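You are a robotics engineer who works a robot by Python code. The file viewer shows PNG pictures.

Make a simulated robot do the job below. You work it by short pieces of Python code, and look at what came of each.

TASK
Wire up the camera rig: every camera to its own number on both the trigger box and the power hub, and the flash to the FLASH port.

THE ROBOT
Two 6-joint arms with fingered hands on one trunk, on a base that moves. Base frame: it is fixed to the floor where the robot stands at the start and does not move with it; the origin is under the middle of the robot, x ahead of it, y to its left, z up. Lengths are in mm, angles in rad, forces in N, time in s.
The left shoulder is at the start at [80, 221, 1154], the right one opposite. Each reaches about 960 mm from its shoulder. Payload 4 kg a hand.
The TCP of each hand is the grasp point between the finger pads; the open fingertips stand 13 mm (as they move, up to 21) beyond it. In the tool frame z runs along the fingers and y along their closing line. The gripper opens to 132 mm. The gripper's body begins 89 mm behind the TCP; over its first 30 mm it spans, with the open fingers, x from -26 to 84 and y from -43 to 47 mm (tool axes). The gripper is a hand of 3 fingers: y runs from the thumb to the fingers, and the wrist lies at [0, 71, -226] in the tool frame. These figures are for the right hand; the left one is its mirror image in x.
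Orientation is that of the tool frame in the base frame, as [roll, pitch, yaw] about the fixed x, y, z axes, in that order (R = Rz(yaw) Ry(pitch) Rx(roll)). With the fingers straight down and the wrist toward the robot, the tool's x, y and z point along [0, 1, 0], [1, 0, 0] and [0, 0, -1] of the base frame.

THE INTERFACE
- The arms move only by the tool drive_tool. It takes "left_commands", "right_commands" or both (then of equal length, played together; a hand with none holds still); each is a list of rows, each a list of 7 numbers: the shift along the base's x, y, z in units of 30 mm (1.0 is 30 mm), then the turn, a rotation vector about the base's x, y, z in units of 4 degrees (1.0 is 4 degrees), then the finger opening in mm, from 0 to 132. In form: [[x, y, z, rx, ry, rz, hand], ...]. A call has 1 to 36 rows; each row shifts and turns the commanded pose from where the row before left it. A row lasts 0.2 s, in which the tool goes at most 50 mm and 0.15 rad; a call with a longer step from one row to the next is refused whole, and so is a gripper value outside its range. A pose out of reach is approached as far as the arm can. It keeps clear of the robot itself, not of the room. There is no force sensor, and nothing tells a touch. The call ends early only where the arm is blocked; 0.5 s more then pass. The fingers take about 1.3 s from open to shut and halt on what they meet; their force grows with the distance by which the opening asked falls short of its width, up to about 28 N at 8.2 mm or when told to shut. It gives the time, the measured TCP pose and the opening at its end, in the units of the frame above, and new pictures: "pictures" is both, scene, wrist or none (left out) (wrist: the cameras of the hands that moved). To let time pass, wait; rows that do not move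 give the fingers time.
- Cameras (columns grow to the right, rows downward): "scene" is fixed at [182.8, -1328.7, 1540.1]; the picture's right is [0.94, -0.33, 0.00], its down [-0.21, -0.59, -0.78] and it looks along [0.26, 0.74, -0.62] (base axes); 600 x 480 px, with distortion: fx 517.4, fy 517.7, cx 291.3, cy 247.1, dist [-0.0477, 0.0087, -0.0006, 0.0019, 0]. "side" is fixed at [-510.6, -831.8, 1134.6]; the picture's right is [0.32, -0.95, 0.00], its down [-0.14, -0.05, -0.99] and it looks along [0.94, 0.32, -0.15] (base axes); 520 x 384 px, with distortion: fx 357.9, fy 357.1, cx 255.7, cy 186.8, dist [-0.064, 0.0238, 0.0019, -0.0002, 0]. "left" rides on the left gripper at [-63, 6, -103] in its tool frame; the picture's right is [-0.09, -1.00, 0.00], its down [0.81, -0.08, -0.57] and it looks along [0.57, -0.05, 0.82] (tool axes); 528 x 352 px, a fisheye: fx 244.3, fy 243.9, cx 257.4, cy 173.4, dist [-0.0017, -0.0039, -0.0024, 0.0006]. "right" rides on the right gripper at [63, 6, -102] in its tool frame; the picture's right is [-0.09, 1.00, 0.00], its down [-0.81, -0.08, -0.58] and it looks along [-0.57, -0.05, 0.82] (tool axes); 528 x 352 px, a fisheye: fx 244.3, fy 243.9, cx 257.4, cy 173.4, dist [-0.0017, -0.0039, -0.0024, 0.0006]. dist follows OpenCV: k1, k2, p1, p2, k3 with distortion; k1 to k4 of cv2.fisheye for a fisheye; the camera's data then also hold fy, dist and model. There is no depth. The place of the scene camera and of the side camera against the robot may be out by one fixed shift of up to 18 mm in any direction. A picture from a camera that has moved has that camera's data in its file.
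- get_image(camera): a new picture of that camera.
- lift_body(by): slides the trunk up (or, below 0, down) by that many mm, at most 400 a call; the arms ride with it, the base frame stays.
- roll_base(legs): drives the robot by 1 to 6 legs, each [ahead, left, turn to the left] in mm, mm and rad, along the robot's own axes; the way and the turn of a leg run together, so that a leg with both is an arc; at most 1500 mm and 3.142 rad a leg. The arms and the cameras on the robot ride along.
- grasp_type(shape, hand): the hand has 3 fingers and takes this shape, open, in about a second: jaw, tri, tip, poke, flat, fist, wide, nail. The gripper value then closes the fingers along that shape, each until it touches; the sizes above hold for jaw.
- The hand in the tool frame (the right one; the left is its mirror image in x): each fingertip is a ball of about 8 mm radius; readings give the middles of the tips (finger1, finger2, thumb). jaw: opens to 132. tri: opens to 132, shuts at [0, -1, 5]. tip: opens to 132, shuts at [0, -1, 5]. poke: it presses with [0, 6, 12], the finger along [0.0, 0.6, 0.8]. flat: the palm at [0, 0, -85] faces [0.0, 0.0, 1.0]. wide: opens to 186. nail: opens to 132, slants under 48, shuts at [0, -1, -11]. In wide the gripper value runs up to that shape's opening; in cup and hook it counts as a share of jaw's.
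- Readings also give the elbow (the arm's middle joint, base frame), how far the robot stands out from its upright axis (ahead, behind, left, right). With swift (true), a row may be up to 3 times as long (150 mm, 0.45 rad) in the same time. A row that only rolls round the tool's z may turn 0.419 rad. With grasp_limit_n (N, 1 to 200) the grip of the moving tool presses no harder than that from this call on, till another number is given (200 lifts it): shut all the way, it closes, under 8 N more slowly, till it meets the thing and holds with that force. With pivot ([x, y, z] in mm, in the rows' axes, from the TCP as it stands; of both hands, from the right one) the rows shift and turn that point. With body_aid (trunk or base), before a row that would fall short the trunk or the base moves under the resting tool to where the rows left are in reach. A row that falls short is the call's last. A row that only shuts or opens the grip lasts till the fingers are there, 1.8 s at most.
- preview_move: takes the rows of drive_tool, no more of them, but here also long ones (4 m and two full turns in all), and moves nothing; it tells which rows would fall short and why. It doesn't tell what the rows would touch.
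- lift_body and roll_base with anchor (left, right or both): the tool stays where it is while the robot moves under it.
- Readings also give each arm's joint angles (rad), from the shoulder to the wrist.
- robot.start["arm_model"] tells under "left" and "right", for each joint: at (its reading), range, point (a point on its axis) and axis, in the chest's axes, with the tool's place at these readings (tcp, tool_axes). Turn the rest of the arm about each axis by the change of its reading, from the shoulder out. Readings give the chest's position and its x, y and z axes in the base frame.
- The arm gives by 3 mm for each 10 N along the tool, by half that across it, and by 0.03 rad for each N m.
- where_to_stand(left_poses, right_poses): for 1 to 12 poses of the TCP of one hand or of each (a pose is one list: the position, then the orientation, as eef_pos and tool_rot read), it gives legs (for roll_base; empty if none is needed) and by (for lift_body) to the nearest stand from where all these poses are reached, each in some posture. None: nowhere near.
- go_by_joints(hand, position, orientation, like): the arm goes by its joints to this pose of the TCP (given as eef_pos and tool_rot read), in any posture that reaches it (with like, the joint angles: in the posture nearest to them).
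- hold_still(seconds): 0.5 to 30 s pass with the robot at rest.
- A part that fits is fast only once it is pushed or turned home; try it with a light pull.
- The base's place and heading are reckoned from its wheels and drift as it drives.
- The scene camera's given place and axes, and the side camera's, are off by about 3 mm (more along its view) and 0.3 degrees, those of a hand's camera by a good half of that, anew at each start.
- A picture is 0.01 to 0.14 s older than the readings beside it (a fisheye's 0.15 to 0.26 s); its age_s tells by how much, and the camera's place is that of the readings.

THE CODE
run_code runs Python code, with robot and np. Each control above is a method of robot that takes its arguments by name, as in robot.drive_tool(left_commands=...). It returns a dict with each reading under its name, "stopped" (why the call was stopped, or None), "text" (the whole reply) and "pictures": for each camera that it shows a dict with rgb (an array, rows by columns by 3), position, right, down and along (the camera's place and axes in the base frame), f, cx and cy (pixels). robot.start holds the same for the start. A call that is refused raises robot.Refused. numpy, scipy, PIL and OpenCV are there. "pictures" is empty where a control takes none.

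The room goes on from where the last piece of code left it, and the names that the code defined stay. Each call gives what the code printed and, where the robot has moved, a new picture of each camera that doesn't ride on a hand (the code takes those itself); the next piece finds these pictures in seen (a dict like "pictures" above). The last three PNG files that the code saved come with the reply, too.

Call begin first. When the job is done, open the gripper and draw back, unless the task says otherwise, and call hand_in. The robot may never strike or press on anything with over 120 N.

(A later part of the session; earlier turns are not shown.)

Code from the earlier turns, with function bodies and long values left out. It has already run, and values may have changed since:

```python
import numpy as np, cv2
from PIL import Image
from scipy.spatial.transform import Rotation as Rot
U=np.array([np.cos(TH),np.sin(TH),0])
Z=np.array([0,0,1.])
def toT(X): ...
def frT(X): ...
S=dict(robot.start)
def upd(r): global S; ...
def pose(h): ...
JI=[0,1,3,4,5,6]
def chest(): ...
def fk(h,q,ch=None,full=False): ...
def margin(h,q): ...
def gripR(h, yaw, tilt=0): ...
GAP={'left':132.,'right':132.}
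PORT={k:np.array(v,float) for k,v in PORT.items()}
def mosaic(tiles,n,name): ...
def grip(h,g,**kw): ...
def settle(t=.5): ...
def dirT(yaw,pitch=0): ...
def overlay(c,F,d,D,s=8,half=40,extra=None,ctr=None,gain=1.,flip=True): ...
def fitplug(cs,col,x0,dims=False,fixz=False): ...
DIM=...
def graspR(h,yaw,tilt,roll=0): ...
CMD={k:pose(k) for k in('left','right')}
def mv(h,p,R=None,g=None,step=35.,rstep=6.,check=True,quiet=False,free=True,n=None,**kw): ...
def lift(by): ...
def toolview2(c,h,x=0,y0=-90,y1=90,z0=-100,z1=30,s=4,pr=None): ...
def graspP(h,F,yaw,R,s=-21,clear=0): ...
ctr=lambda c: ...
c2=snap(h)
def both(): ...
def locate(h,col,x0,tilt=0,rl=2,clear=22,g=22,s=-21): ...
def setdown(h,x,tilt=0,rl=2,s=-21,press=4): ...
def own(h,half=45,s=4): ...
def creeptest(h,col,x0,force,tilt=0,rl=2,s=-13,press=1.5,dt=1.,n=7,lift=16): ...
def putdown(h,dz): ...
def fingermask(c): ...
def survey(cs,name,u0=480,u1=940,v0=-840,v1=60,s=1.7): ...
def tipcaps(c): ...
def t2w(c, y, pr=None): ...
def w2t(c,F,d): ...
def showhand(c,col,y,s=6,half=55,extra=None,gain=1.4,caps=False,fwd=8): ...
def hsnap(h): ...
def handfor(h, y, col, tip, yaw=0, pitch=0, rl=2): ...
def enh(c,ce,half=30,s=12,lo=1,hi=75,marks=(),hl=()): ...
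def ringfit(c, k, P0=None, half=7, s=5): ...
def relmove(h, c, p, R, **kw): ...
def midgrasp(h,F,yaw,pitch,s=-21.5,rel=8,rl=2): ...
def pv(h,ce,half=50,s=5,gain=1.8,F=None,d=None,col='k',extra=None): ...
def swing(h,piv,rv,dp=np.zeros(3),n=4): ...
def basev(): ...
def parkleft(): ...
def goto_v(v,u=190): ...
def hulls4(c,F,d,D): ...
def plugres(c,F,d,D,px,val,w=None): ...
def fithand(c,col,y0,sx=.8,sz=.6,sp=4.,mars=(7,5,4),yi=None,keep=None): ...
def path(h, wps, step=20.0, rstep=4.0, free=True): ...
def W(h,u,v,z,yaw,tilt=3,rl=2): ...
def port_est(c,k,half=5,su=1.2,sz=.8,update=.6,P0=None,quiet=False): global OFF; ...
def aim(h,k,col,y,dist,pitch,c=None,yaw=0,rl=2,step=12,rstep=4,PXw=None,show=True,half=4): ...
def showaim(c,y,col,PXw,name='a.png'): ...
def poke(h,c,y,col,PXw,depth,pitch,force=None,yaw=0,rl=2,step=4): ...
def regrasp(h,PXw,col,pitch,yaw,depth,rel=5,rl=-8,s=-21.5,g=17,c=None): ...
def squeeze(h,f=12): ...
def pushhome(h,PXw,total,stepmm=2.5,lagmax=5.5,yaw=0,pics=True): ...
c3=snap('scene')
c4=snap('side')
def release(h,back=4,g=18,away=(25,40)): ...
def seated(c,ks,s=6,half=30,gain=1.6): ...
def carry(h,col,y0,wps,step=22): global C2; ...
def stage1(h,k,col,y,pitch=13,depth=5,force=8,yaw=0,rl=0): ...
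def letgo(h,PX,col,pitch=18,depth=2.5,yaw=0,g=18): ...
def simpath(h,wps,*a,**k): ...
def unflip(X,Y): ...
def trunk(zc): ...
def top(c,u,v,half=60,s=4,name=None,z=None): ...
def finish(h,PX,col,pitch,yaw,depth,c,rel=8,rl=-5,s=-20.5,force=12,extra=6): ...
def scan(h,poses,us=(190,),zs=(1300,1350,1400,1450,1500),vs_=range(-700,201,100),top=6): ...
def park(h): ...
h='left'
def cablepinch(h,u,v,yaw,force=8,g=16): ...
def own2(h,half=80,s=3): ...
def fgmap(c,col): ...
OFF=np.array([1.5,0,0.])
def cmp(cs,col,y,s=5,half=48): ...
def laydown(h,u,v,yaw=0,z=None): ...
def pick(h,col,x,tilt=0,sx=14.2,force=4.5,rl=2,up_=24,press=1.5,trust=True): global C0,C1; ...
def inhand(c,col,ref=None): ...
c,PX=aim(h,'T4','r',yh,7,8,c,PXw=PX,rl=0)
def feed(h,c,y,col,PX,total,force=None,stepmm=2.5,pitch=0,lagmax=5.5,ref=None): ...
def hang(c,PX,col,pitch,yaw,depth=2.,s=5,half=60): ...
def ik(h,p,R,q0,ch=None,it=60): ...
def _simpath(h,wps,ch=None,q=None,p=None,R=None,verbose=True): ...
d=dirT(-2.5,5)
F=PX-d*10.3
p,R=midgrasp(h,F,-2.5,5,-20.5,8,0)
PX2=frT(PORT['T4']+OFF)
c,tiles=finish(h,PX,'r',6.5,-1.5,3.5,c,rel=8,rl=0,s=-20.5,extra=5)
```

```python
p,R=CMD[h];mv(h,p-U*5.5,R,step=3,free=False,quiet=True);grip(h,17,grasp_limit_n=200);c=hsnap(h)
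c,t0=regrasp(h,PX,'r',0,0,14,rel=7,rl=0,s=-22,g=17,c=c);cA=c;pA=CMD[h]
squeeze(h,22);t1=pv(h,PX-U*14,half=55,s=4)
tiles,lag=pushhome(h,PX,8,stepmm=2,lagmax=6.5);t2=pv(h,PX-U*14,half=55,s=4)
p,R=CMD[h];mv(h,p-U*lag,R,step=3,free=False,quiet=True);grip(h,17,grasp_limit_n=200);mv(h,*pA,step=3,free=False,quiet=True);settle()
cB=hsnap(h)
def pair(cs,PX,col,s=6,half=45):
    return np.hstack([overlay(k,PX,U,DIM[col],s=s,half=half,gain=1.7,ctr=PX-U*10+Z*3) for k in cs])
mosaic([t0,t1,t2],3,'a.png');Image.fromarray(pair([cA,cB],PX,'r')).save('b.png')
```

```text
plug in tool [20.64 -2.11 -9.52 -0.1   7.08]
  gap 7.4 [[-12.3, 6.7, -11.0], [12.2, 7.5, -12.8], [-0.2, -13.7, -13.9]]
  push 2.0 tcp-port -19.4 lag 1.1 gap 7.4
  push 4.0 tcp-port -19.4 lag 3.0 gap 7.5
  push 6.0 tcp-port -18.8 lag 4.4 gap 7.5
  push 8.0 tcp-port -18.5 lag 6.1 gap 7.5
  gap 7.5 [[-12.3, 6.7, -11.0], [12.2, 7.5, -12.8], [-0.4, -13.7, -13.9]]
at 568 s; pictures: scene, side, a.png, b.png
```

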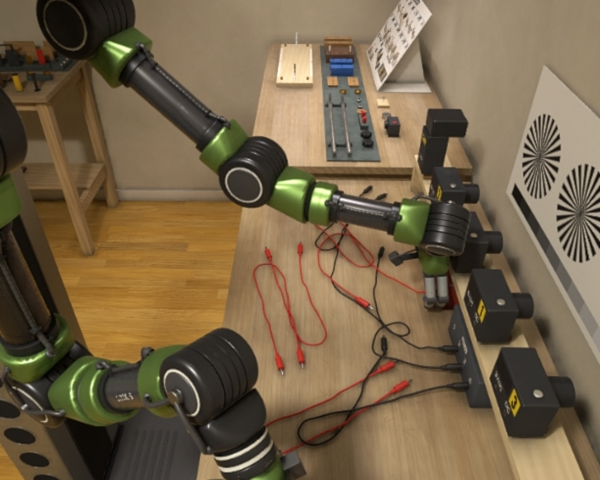

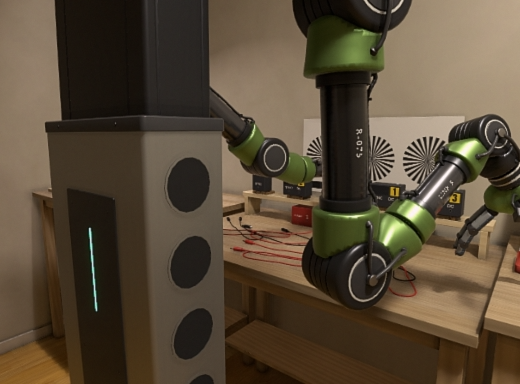

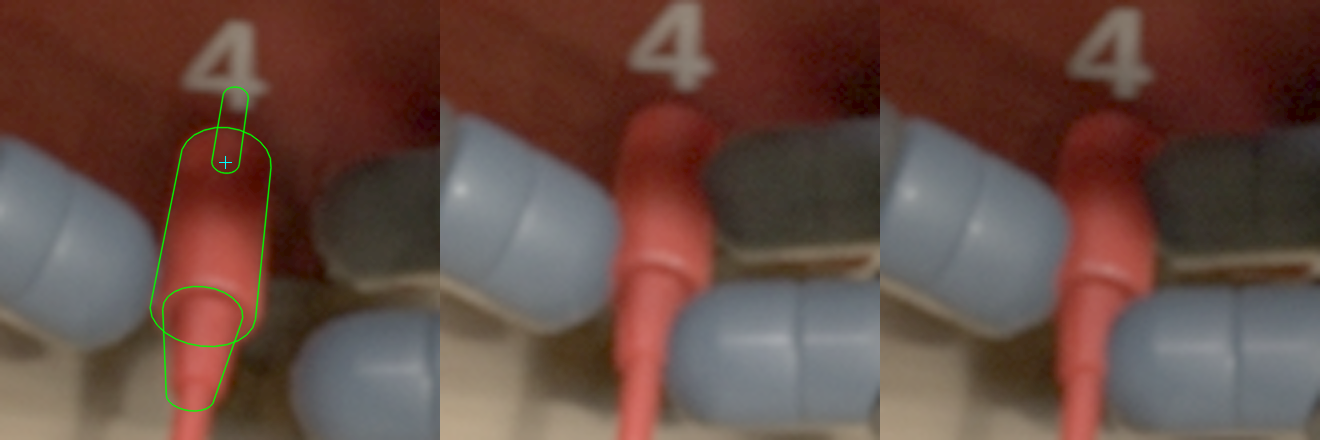

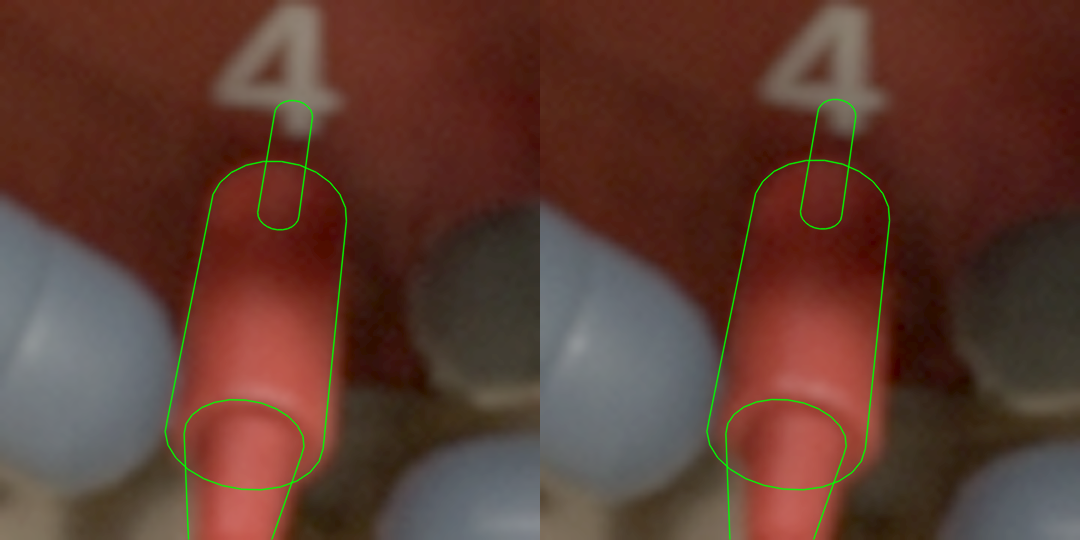

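```python
import inspect
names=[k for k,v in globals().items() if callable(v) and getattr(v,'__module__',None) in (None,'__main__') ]
print(names)
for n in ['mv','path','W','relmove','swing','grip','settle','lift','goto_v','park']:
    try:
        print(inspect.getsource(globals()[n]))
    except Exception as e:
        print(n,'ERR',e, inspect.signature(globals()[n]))
```

```text
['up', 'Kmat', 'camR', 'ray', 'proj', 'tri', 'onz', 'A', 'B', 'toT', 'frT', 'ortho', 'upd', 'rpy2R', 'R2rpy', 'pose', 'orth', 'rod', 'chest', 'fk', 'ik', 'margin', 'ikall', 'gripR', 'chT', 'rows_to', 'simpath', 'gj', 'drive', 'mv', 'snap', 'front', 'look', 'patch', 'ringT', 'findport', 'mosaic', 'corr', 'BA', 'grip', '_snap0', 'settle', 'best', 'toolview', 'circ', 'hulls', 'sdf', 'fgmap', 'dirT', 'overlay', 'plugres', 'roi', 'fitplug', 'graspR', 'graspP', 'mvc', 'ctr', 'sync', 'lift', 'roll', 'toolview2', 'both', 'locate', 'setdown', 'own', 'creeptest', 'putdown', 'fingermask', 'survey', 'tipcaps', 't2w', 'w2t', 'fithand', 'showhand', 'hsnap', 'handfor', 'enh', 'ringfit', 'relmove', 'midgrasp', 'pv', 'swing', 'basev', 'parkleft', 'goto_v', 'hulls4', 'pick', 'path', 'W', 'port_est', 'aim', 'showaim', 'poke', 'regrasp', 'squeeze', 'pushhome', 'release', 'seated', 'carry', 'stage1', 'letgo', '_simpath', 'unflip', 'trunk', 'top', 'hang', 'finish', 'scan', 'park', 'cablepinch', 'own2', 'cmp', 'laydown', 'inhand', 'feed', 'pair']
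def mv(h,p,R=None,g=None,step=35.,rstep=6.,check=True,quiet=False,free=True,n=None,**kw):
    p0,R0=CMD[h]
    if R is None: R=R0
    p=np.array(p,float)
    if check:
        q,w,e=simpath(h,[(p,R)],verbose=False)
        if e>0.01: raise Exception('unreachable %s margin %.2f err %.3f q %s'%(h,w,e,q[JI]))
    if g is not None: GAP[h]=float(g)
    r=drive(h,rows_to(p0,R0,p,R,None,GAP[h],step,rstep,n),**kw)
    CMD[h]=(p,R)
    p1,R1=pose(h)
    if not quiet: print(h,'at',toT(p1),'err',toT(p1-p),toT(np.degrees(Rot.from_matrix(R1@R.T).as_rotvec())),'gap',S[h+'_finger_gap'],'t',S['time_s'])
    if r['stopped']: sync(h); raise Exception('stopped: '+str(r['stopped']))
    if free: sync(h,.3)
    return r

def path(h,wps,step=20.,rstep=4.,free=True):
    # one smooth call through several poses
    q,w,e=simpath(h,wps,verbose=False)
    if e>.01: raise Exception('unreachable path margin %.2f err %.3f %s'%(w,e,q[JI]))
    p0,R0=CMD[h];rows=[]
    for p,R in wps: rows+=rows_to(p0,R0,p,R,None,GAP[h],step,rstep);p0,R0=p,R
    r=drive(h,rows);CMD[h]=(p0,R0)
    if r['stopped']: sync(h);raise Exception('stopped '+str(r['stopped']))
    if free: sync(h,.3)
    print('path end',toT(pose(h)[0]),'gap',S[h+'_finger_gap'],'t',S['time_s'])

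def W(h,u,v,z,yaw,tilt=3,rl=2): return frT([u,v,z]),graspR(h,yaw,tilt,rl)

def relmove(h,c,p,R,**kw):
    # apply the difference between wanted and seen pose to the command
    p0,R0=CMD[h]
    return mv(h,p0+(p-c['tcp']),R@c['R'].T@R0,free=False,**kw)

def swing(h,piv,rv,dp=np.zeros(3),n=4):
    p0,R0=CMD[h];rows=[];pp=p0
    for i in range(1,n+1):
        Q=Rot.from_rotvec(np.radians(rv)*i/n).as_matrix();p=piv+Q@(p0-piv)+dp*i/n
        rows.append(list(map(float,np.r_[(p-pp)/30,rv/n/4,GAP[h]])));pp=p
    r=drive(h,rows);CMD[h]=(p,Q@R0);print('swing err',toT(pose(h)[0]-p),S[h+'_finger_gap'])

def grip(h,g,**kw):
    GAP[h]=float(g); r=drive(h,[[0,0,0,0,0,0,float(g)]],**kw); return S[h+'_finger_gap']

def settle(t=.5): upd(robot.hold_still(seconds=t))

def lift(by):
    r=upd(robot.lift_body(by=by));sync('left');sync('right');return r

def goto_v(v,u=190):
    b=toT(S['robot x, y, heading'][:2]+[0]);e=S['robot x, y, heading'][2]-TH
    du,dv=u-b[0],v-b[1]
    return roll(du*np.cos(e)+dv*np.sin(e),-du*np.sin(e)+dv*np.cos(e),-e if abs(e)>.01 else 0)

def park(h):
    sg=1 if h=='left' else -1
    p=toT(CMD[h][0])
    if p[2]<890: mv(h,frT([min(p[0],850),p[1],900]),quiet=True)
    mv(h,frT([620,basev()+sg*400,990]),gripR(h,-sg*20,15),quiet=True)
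at 568 s; pictures: none, as the robot has not moved
```

```python
h='left'
p,R=CMD[h];path(h,[(p-U*4+Z*10,R),(p-U*25+Z*40,R)],step=10)
settle();c=hsnap(h)
Image.fromarray(np.hstack(seated(c,['T4','P2','P3'],s=6,half=34))).save('a.png')
mv(h,frT([740,-380,1000]),gripR(h,0,10));settle();c1=hsnap(h)
mv(h,frT([620,-250,1000]),gripR(h,0,0));settle();c2=hsnap(h)
mv('right',frT([720,-640,1000]),gripR('right',0,10));settle();c3=hsnap('right')
mv('right',frT([600,-640,1000]),gripR('right',0,0));settle();c4=hsnap('right')
survey([c1,c2,c3,c4],'b.png');
```

```text
path end [ 876.42 -410.91  854.9 ] gap 17.6 t 569.9
Traceback (most recent call last):
  File "code115", line 6, in <module>
    mv(h,frT([740,-380,1000]),gripR(h,0,10));settle();c1=hsnap(h)
    ~~^^^^^^^^^^^^^^^^^^^^^^^^^^^^^^^^^^^^^^
  File "code26", line 12, in mv
    if e>0.01: raise Exception('unreachable %s margin %.2f err %.3f q %s'%(h,w,e,q[JI]))
               ^^^^^^^^^^^^^^^^^^^^^^^^^^^^^^^^^^^^^^^^^^^^^^^^^^^^^^^^^^^^^^^^^^^^^^^^^
Exception: unreachable left margin 0.00 err 0.222 q [-0.35  0.35  1.95 -0.91 -2.01 -1.76]
at 570 s; pictures: scene, side, a.png
```

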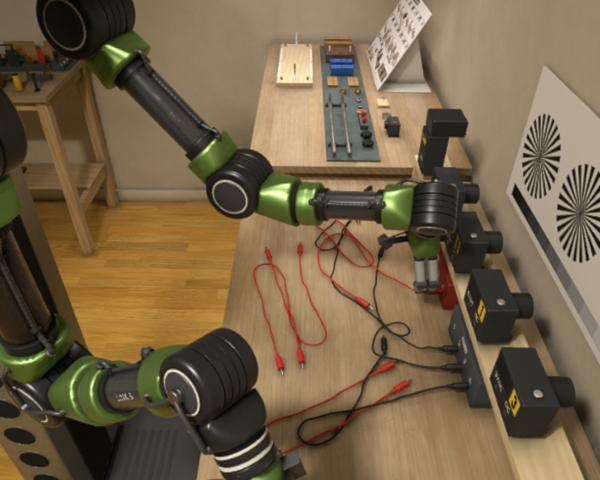

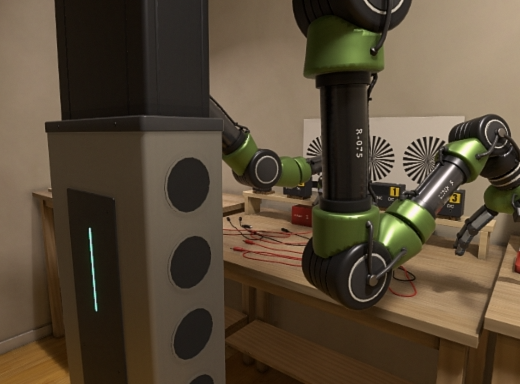

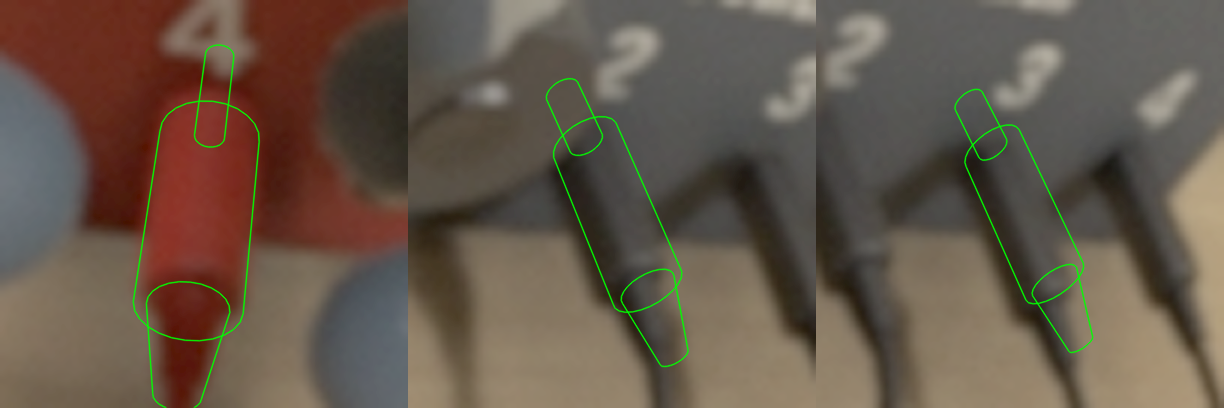

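```python
h='left'
mv(h,frT([790,-330,900]),gripR(h,0,10))
lift(1400-chest()[0][2]) if isinstance(chest(),tuple) else print(chest())
print(toT(pose('left')[0]),toT(pose('right')[0]))
```

```text
left at [ 790.63 -329.06  898.8 ] err [ 0.63  0.94 -1.2 ] [0.03 0.09 0.04] gap 17.6 t 571.9
[ 790.19 -329.02  970.  ] [ 620.47 -904.95  990.1 ]
at 573 s; pictures: scene, side
```

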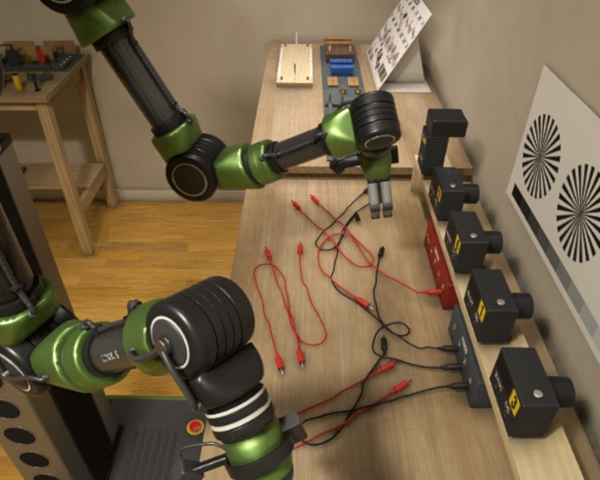

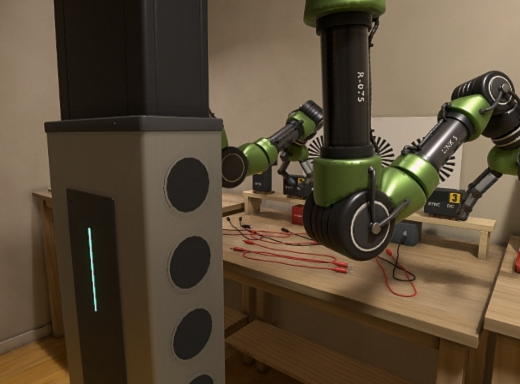

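```python
cs=[]
def tryv(h,u,v,z=960,yaw=0,tilt=0):
    try:
        mv(h,frT([u,v,z]),gripR(h,yaw,tilt),quiet=True);settle();cs.append(hsnap(h))
    except Exception as e: print(h,u,v,e)
tryv('left',790,-330,tilt=5);tryv('left',790,-100,tilt=5);tryv('left',620,-80);tryv('left',620,-280)
tryv('right',620,-680);tryv('right',790,-660,tilt=5)
survey(cs,'b.png');
```

```text
left 620 -280 unreachable left margin 0.00 err 0.106 q [-0.16 -0.03  2.15 -0.8  -2.01 -1.84]
right 620 -680 unreachable right margin 0.00 err 0.173 q [-0.28 -0.03  2.13 -0.79 -2.01 -1.74]
at 583 s; pictures: scene, side, b.png
```

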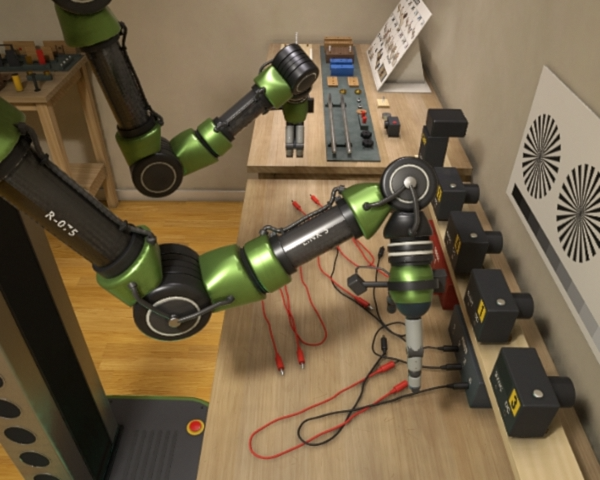

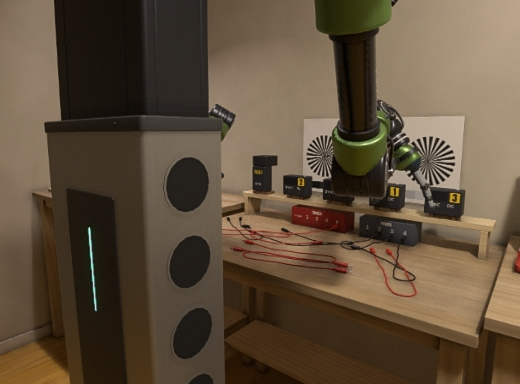

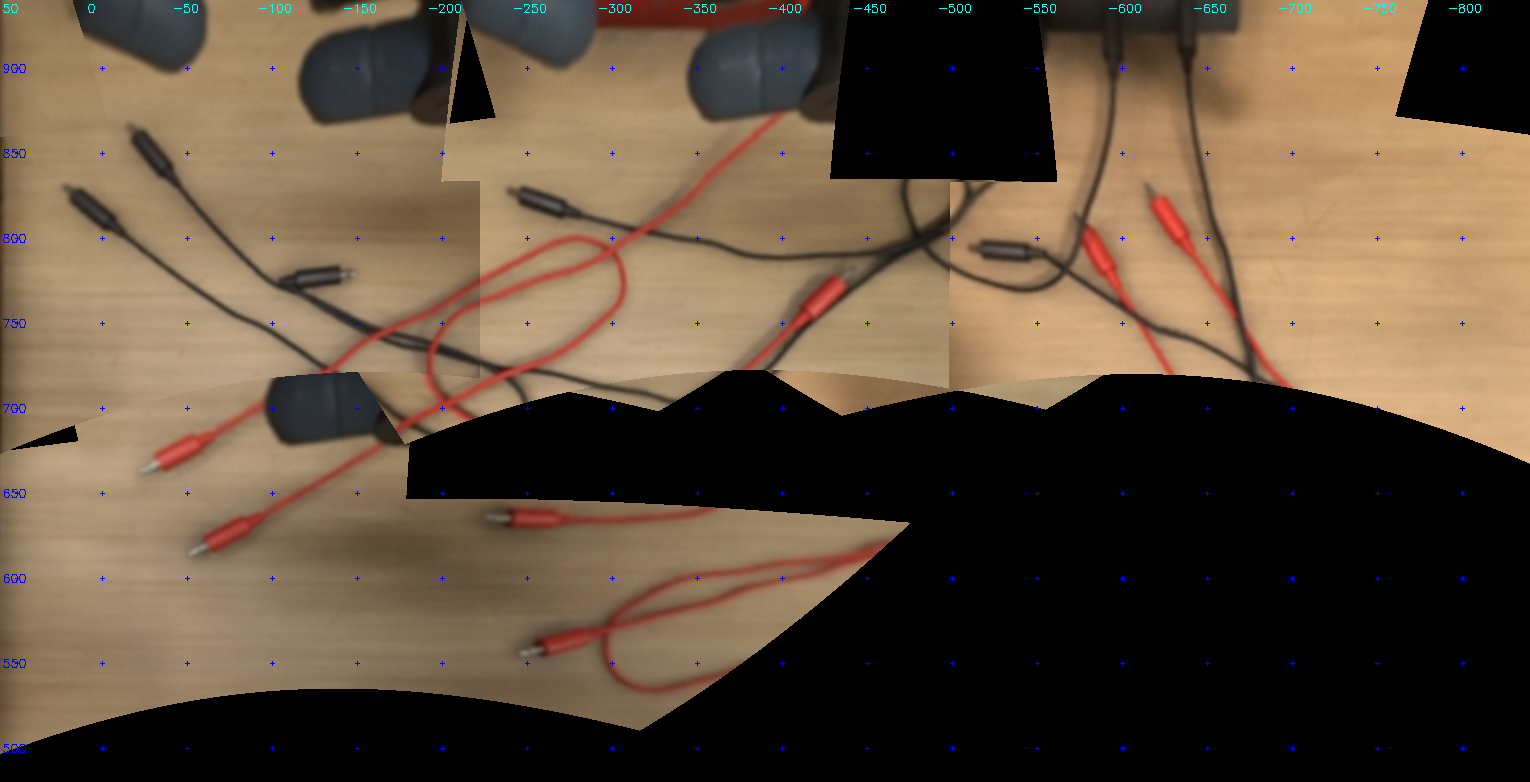

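```python
park('left')
mv('right',frT([760,-780,960]),gripR('right',0,8),quiet=True)
goto_v(-225)
h='right'
upd(robot.grasp_type(shape='jaw',hand='right'));GAP[h]=132
grip(h,20,grasp_limit_n=200)
print(S['right_fingertips'],S['left_fingertips'],chest()[0])
mv(h,frT([850,-580,880]),gripR(h,0,12));settle();c=hsnap(h)
P,sc=port_est(c,'P1',half=9,update=1.)
print(OFF)
Image.fromarray(np.hstack(seated(c,['P2','P3','P4'],s=6,half=34))).save('a.png')
Image.fromarray(c['rgb'][::-1,::-1]).resize((1056,704),Image.BICUBIC).save('b.png')
```

```text
base None [ 191.09 -225.59] -0.02648062470963506
[[12.2, 17.0, 5.4], [-12.3, 17.3, 5.3], [-0.1, -18.0, 3.8]] [[-12.1, 16.6, -10.6], [12.6, 17.3, -10.9], [0.1, -17.0, -12.0]] [ 103.5 -275.3 1398.8]
right at [ 849.94 -581.22  879.7 ] err [-0.06 -1.22 -0.3 ] [ 0.09 -0.03  0.25] gap 19.6 t 594.1
port P1 [ 922.   -525.06  826.29] score 0.29 shift [ 2.01 -5.15  0.99]
[ 1.95 -1.17  0.  ]
at 595 s; pictures: scene, side, a.png, b.png
```

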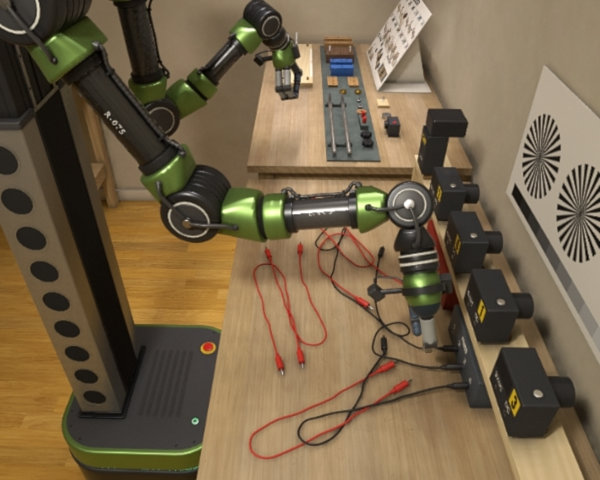

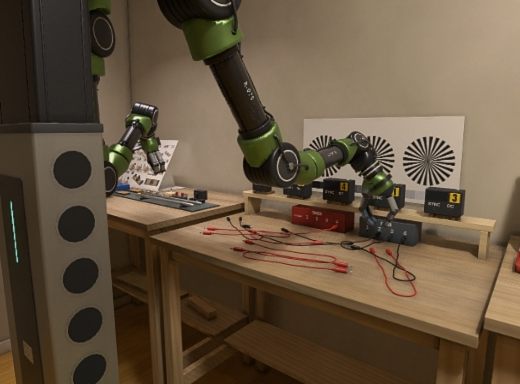

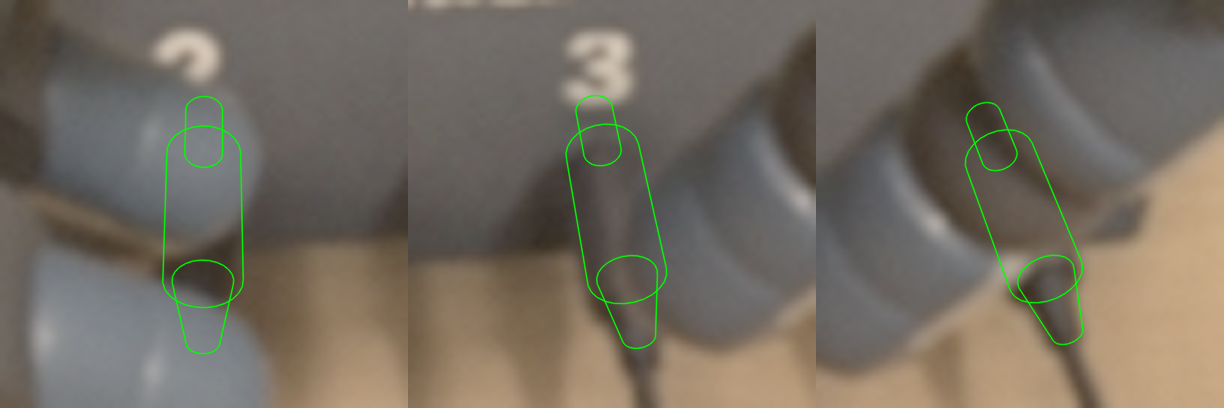

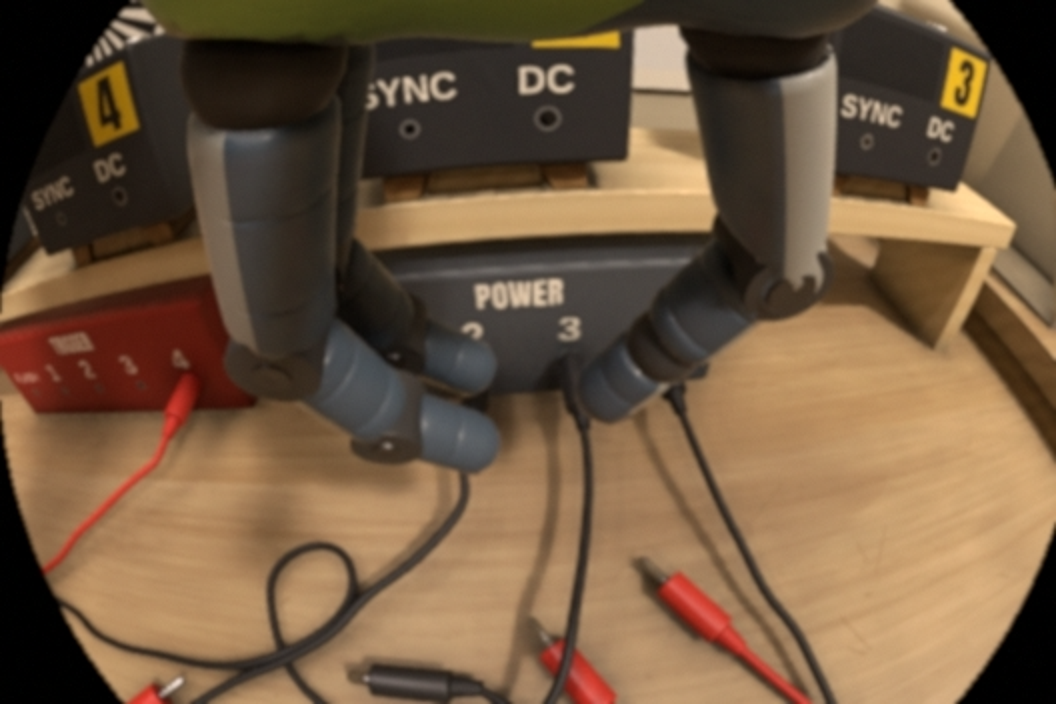

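```python
for k in('D1','S1'): port_est(c,k,half=9,update=.6)
print(OFF)
mv(h,frT([872,-600+OFF[1],862]),gripR(h,0,12));settle();c=hsnap(h)
for k in('D1','S1'): port_est(c,k,half=6,update=.4)
x,(F,d,D),e=fitplug([c],'k',[PORT['P3'][0]+OFF[0]-2,PORT['P3'][1]+OFF[1],825.3,0,0],fixz=True);print(x,e,PORT['P3']+OFF)
Image.fromarray(np.hstack(seated(c,['P3'],s=6,half=50)+[overlay(c,F,d,D,s=6,half=50,gain=1.6)])).save('a.png')
```

```text
port D1 [ 919.78 -591.62  928.5 ] score 0.94 shift [0.  0.6 0. ]
port S1 [ 919.91 -547.58  928.5 ] score 0.85 shift [0. 0. 0.]
[ 1.95 -0.81  0.  ]
right at [ 872.04 -600.79  862.  ] err [0.04 0.02 0.  ] [ 0.2  -0.03  0.27] gap 19.6 t 595.5
port D1 [ 919.98 -591.25  929.07] score 0.94 shift [0.2  0.61 0.57]
port S1 [ 920.45 -553.19  929.83] score 0.30 shift [ 0.46 -5.85  1.33]
[ 924.85 -600.31  825.3    -0.64    0.02] 0.6084511829828871 [ 919.83 -600.14  825.3 ]
at 596 s; pictures: scene, side, a.png
```

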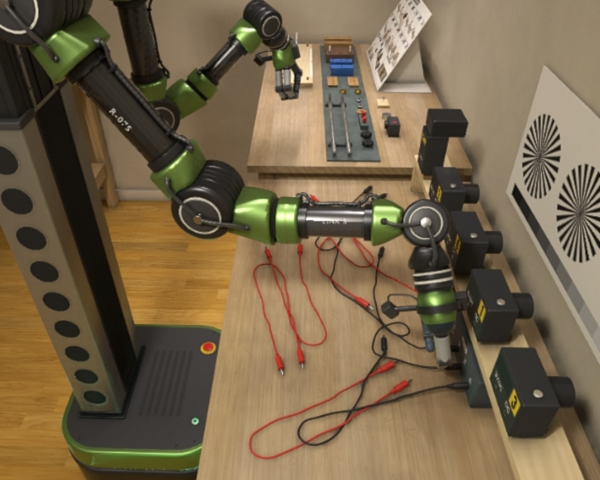

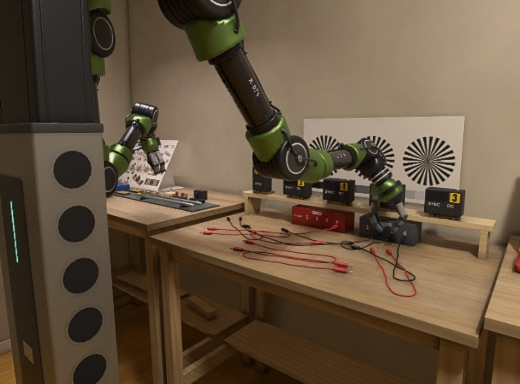

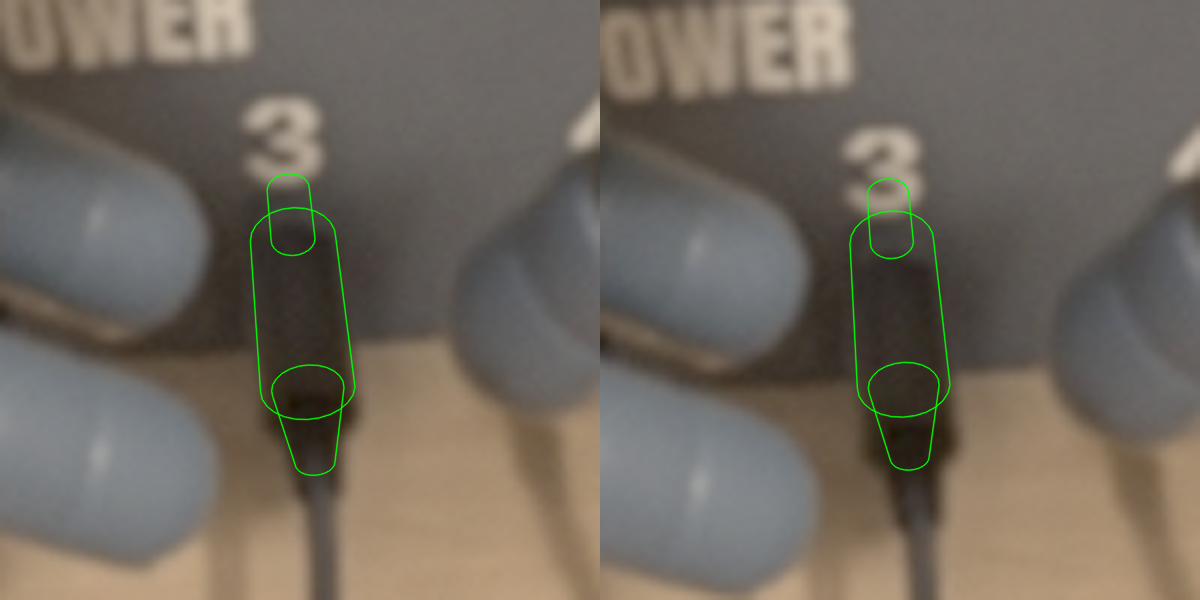

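```python
PX=frT(PORT['P3']+OFF)
R=graspR(h,0,8,0);mid=PX-U*25.5-Z*.8
p=mid-R@np.array([0,-.5,4.7])
path(h,[(p+Z*20,R),(p,R)],step=8);settle();t0=pv(h,PX-U*16,half=55,s=4);print(toT(pose(h)[0]-p))
squeeze(h,12);t1=pv(h,PX-U*16,half=55,s=4)
tiles,lag=pushhome(h,PX,10,stepmm=2,lagmax=5.)
c=hsnap(h);t2=overlay(c,PX,U,DIM['k'],s=4,half=55,gain=1.7,ctr=PX-U*16);print(S['right_fingertips'])
Image.fromarray(np.hstack([t0,t1,t2])).save('a.png')
```

```text
path end [ 895.18 -599.25  827.8 ] gap 19.6 t 597.8
  gap 19.6 [[12.0, 18.3, 4.9], [-12.3, 17.3, 5.3], [-0.8, -18.6, 3.1]]
[ 1.26  0.18 -1.55]
  gap 6.0 [[12.5, 10.1, 5.0], [-12.3, 10.7, 5.1], [-0.3, -11.6, 3.7]]
  push 2.0 tcp-port -25.6 lag 1.9 gap 6.0
  push 4.0 tcp-port -24.9 lag 3.2 gap 6.0
  push 6.0 tcp-port -24.8 lag 5.1 gap 5.9
[[12.5, 10.1, 5.0], [-12.3, 10.7, 5.1], [-0.3, -11.6, 3.7]]
at 602 s; pictures: scene, side, a.png
```

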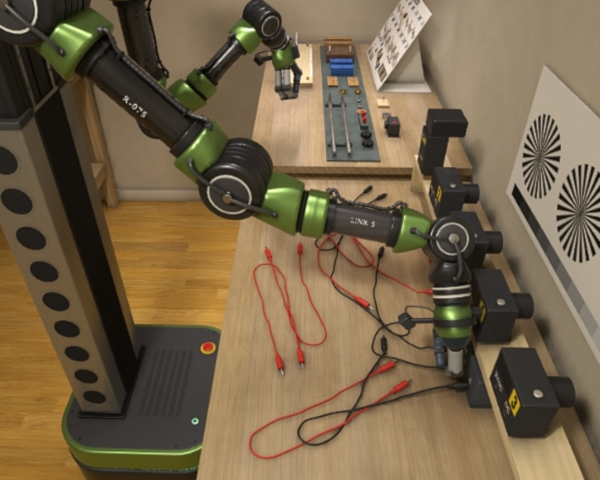

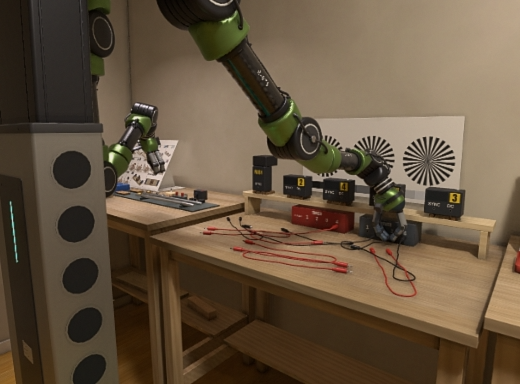

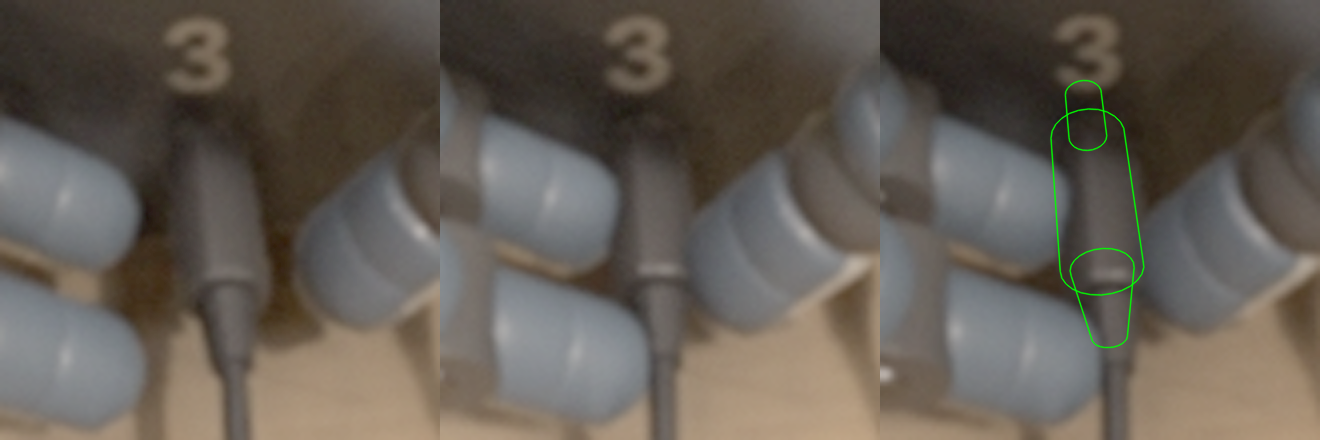

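```python
p1,R1=pose(h);print(toT(p1-CMD[h][0]),toT(np.degrees(Rot.from_matrix(R1@CMD[h][1].T).as_rotvec())))
print(toT(chest()[0]), S['right_joints'] if 'right_joints' in S else [k for k in S])
Image.fromarray(np.hstack([enh(c,PX-U*14,half=40,s=8,lo=1,hi=90,marks=[PX,PX-U*24.9+Z*5.35,PX-U*35.6+Z*2.15]),overlay(c,None,U,DIM['k'],s=3,half=107,gain=1.7,ctr=PX-U*10+Z*30)[:640,:640]])).save('a.png')
```

```text
[-4.9  -1.   -1.05] [0.06 0.13 0.01]
[ 192.47 -221.01 1400.5 ] ['stopped', 'text', 'time_s', 'left_eef_pos', 'left_tool_rot', 'left_finger_gap', 'left_shape', 'left_fingertips', 'left_joint angles', 'left_elbow', 'right_eef_pos', 'right_tool_rot', 'right_finger_gap', 'right_shape', 'right_fingertips', 'right_joint angles', 'right_elbow', 'trunk travel left (down, up)', 'robot x, y, heading', 'stands out', 'chest position', 'chest axes', 'pictures', 'arm_model', "left joints allow a turn about the tool's z of", "right joints allow a turn about the tool's z of"]
at 602 s; pictures: a.png
```

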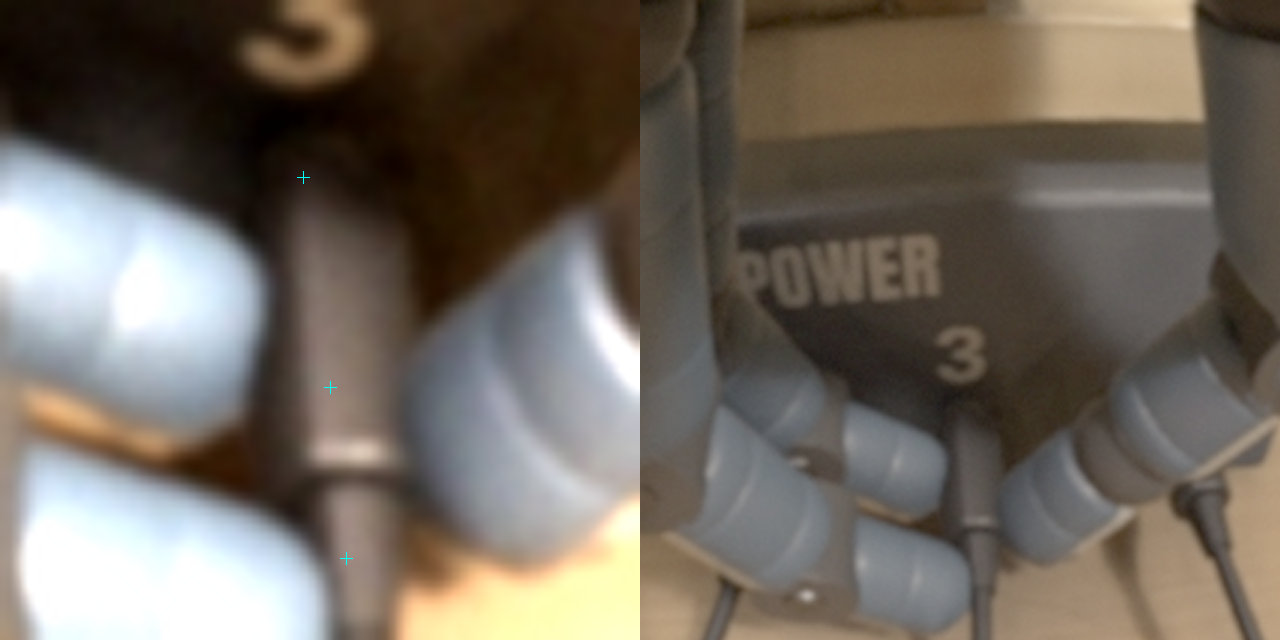

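```python
release(h,back=4.5,g=20)
grip(h,132)
def sideview(h,u,v,z,yaw,tilt):
    mv(h,frT([u,v,z]),gripR(h,yaw,tilt),quiet=True);settle();return hsnap(h)
mv(h,frT([820,-640,900]),gripR(h,0,8),quiet=True)
for cand in [(835,-680,870,60,25),(835,-680,870,50,20),(835,-680,870,40,20),(835,-520,870,-40,20),(835,-520,870,-30,20)]:
    q,w,e=simpath(h,[(frT(cand[:3]),gripR(h,*cand[3:]))],verbose=False);print(cand,w,e)
```

```text
path end [ 868.98 -599.17  869.1 ] gap 21.4 t 606.4
(835, -680, 870, 60, 25) 0.0 0.07888490696811688
(835, -680, 870, 50, 20) 0.1449657222445664 8.385445862940523e-05
(835, -680, 870, 40, 20) 0.39071197625217824 8.56682779103143e-05
(835, -520, 870, -40, 20) 0.11090984854500818 7.186432327545496e-05
(835, -520, 870, -30, 20) 0.21269520909879724 7.296079760784086e-05
at 609 s; pictures: scene, side
```

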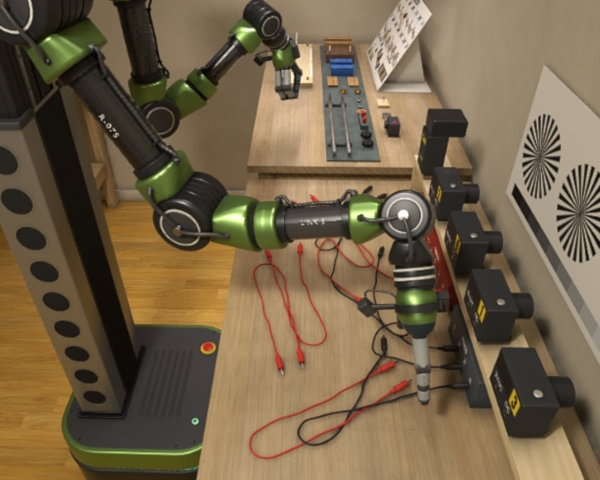

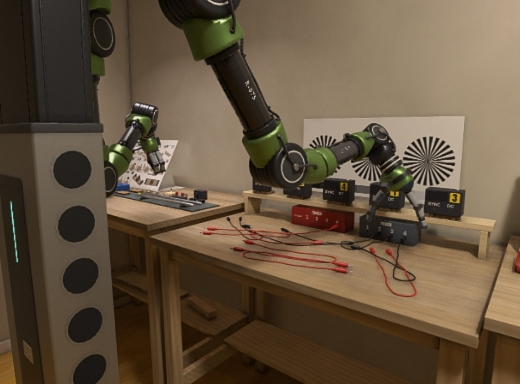

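```python
mv('right',frT([700,-800,960]),gripR('right',10,10),quiet=True)
for cand in [(850,-480,870,-90,10),(850,-450,870,-80,10),(850,-400,870,-80,20),(840,-400,870,-70,20),(840,-450,870,-70,20),(840,-350,870,-90,20)]:
    q,w,e=simpath('left',[(frT([700,-100,960]),gripR('left',-45,10)),(frT(cand[:3]),gripR('left',*cand[3:]))],verbose=False);print(cand,w,e,q[JI])
```

```text
(850, -480, 870, -90, 10) 0.1762746583707008 0.04747447270279142 [-0.71  1.04  0.21 -0.56 -0.65 -2.02]
(850, -450, 870, -80, 10) 0.17626577661823994 0.0064528851573505235 [-0.7   1.03  0.21 -0.65 -0.75 -1.83]
(850, -400, 870, -80, 20) 0.22177023659429995 7.813318654899192e-05 [-0.59  0.64  0.92 -0.35 -0.86 -2.11]
(840, -400, 870, -70, 20) 0.22177023659429995 6.360410586086507e-05 [-0.63  0.61  0.97 -0.49 -0.97 -1.88]
(840, -450, 870, -70, 20) 0.22177023659429995 5.980951092694017e-05 [-0.7   0.75  0.73 -0.57 -0.91 -1.74]
(840, -350, 870, -90, 20) 0.22177023659429995 5.241396109255167e-05 [-0.5   0.53  1.12 -0.1  -0.88 -2.48]
at 611 s; pictures: scene, side
```

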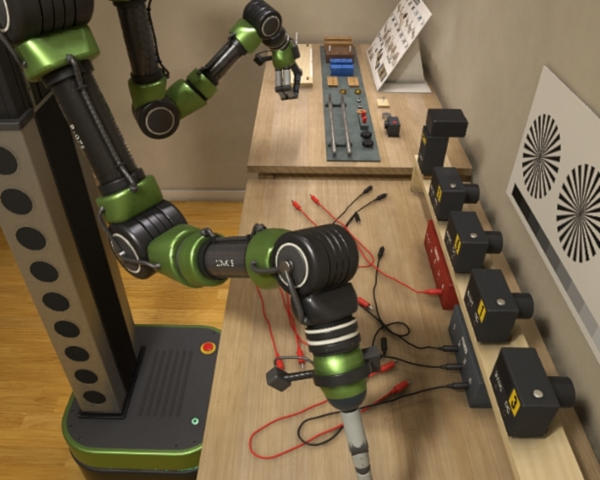

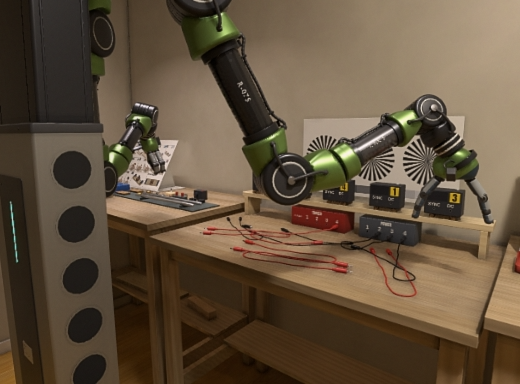

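```python
h='left'
path(h,[(frT([700,-100,960]),gripR(h,-45,10)),(frT([820,-400,900]),gripR(h,-70,20))],step=35,rstep=6)
mv(h,frT([842,-480,872]),gripR(h,-70,22));settle();c=hsnap(h)
print(toT(c['position']))
Image.fromarray(c['rgb'][::-1,::-1]).resize((1056,704),Image.BICUBIC).save('b.png')
Image.fromarray(np.hstack(seated(c,['T4','P2','P3','P4'],s=6,half=30))).save('a.png')
```

```text
path end [ 821.48 -400.05  901.5 ] gap 17.6 t 616.0
left at [ 843.49 -479.06  872.3 ] err [1.49 0.94 0.3 ] [ 0.17  0.03 -0.14] gap 17.6 t 617.2
[ 805.   -391.38  943.71]
at 618 s; pictures: scene, side, b.png, a.png
```

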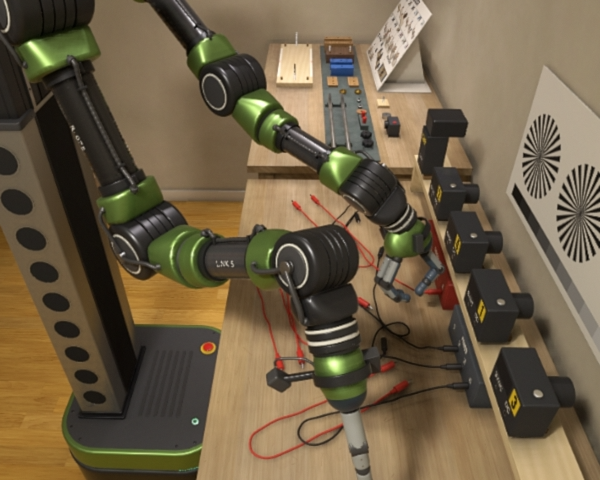

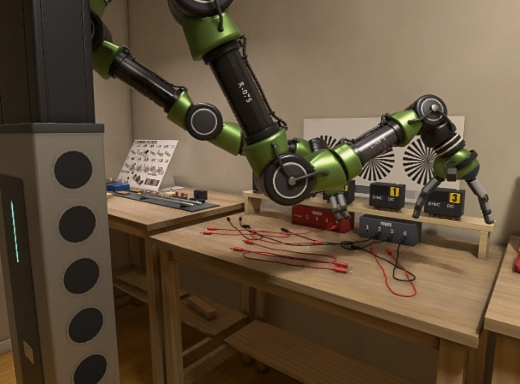

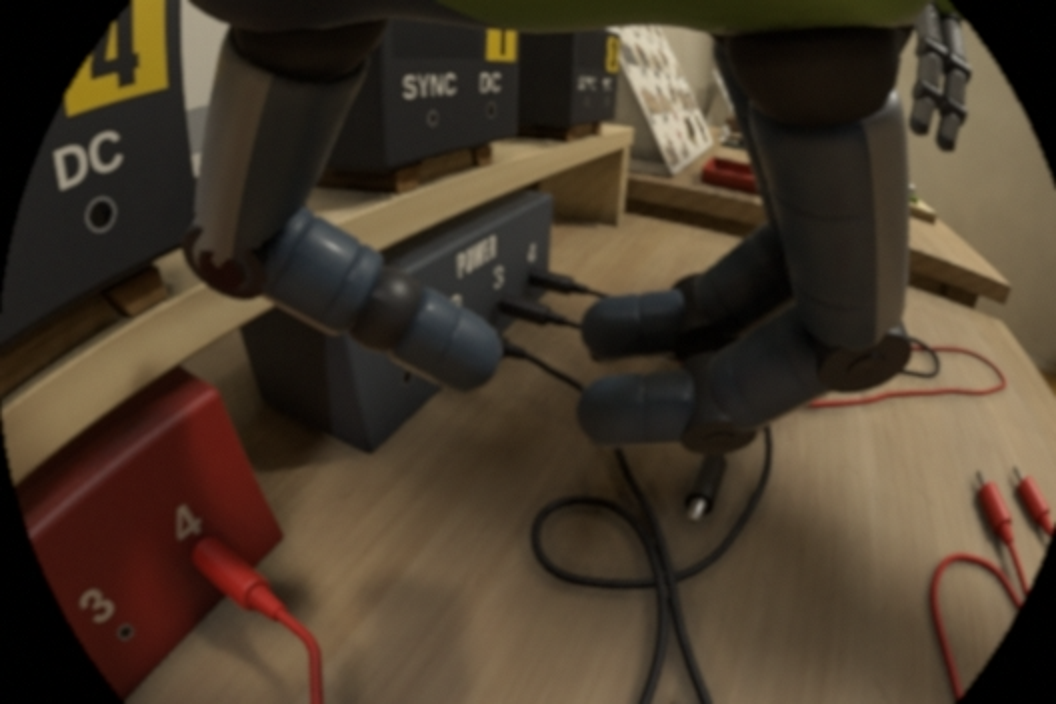

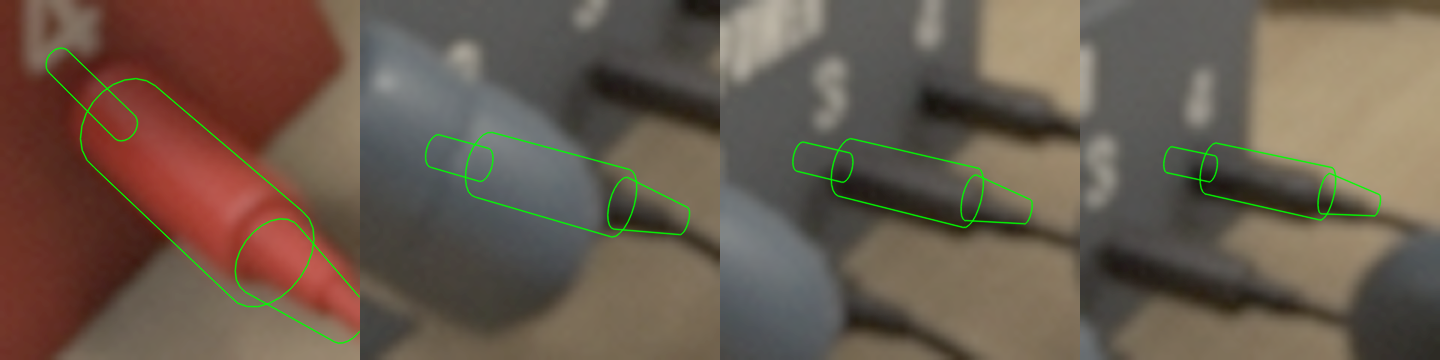

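```python
path('left',[(frT([800,-400,920]),gripR('left',-70,20)),(frT([700,-50,980]),gripR('left',-30,10))],step=35,rstep=6)
h='right';grip(h,20,grasp_limit_n=200)
PX=frT(PORT['P3']+OFF)
R=graspR(h,0,7,0);mid=PX-U*24-Z*.3
p=mid-R@np.array([0,-.5,4.7])
path(h,[(p+Z*60-U*40,R)],step=35)
path(h,[(p+Z*20,R),(p,R)],step=8);settle()
for i in range(2):
    c=hsnap(h);relmove(h,c,p,R,quiet=True);settle();print('err',toT(pose(h)[0]-p),'cmd-pose',toT(CMD[h][0]-pose(h)[0]))
t0=pv(h,PX-U*16,half=55,s=4)
squeeze(h,16);t1=pv(h,PX-U*16,half=55,s=4)
def trace(h,PX,steps,lagmax=7,d=None,**kw):
    d=U if d is None else d
    for st in steps:
        p,R=CMD[h];mv(h,p+d*st,R,step=1.3,free=False,quiet=True,check=False,**kw)
        q=pose(h)[0];lag=toT(CMD[h][0]-q)
        print('  cmd %.1f tcp %.1f lag'%((CMD[h][0]-PX)@U,(q-PX)@U),np.round(lag,1),'gap',S[h+'_finger_gap'])
        if abs(lag[0])>lagmax or S[h+'_finger_gap']<2: break
    return lag[0]
trace(h,PX,[0.01,-1,-1,-1]);t2=pv(h,PX-U*16,half=55,s=4)
Image.fromarray(np.hstack([t0,t1,t2])).save('a.png')
```

```text
path end [700.03 -50.21 980.5 ] gap 17.6 t 621.0
path end [ 856.44 -599.93  889.5 ] gap 19.4 t 626.6
path end [ 894.95 -598.92  830.7 ] gap 19.4 t 629.2
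err [0.83 1.37 0.04] cmd-pose [-0.32 -1.24 -0.55]
err [ 0.3  -0.33 -0.36] cmd-pose [-0.06 -0.01 -0.32]
  gap 19.4 [[12.3, 18.2, 5.3], [-12.0, 16.7, 5.0], [0.2, -18.6, 3.6]]
  gap 5.9 [[12.1, 9.4, 5.2], [-11.8, 11.0, 5.2], [-0.2, -10.5, 2.9]]
  cmd -24.3 tcp -24.2 lag [-0.1 -0.  -0.4] gap 5.8
  cmd -25.3 tcp -24.2 lag [-1.1 -0.  -0.4] gap 5.8
  cmd -26.3 tcp -24.3 lag [-2.  -0.2 -0.5] gap 5.8
  cmd -27.3 tcp -24.5 lag [-2.9 -0.3 -0.6] gap 5.8
  gap 5.8 [[12.1, 9.4, 5.2], [-11.8, 11.0, 5.2], [-0.2, -10.5, 2.9]]
at 636 s; pictures: scene, side, a.png
```

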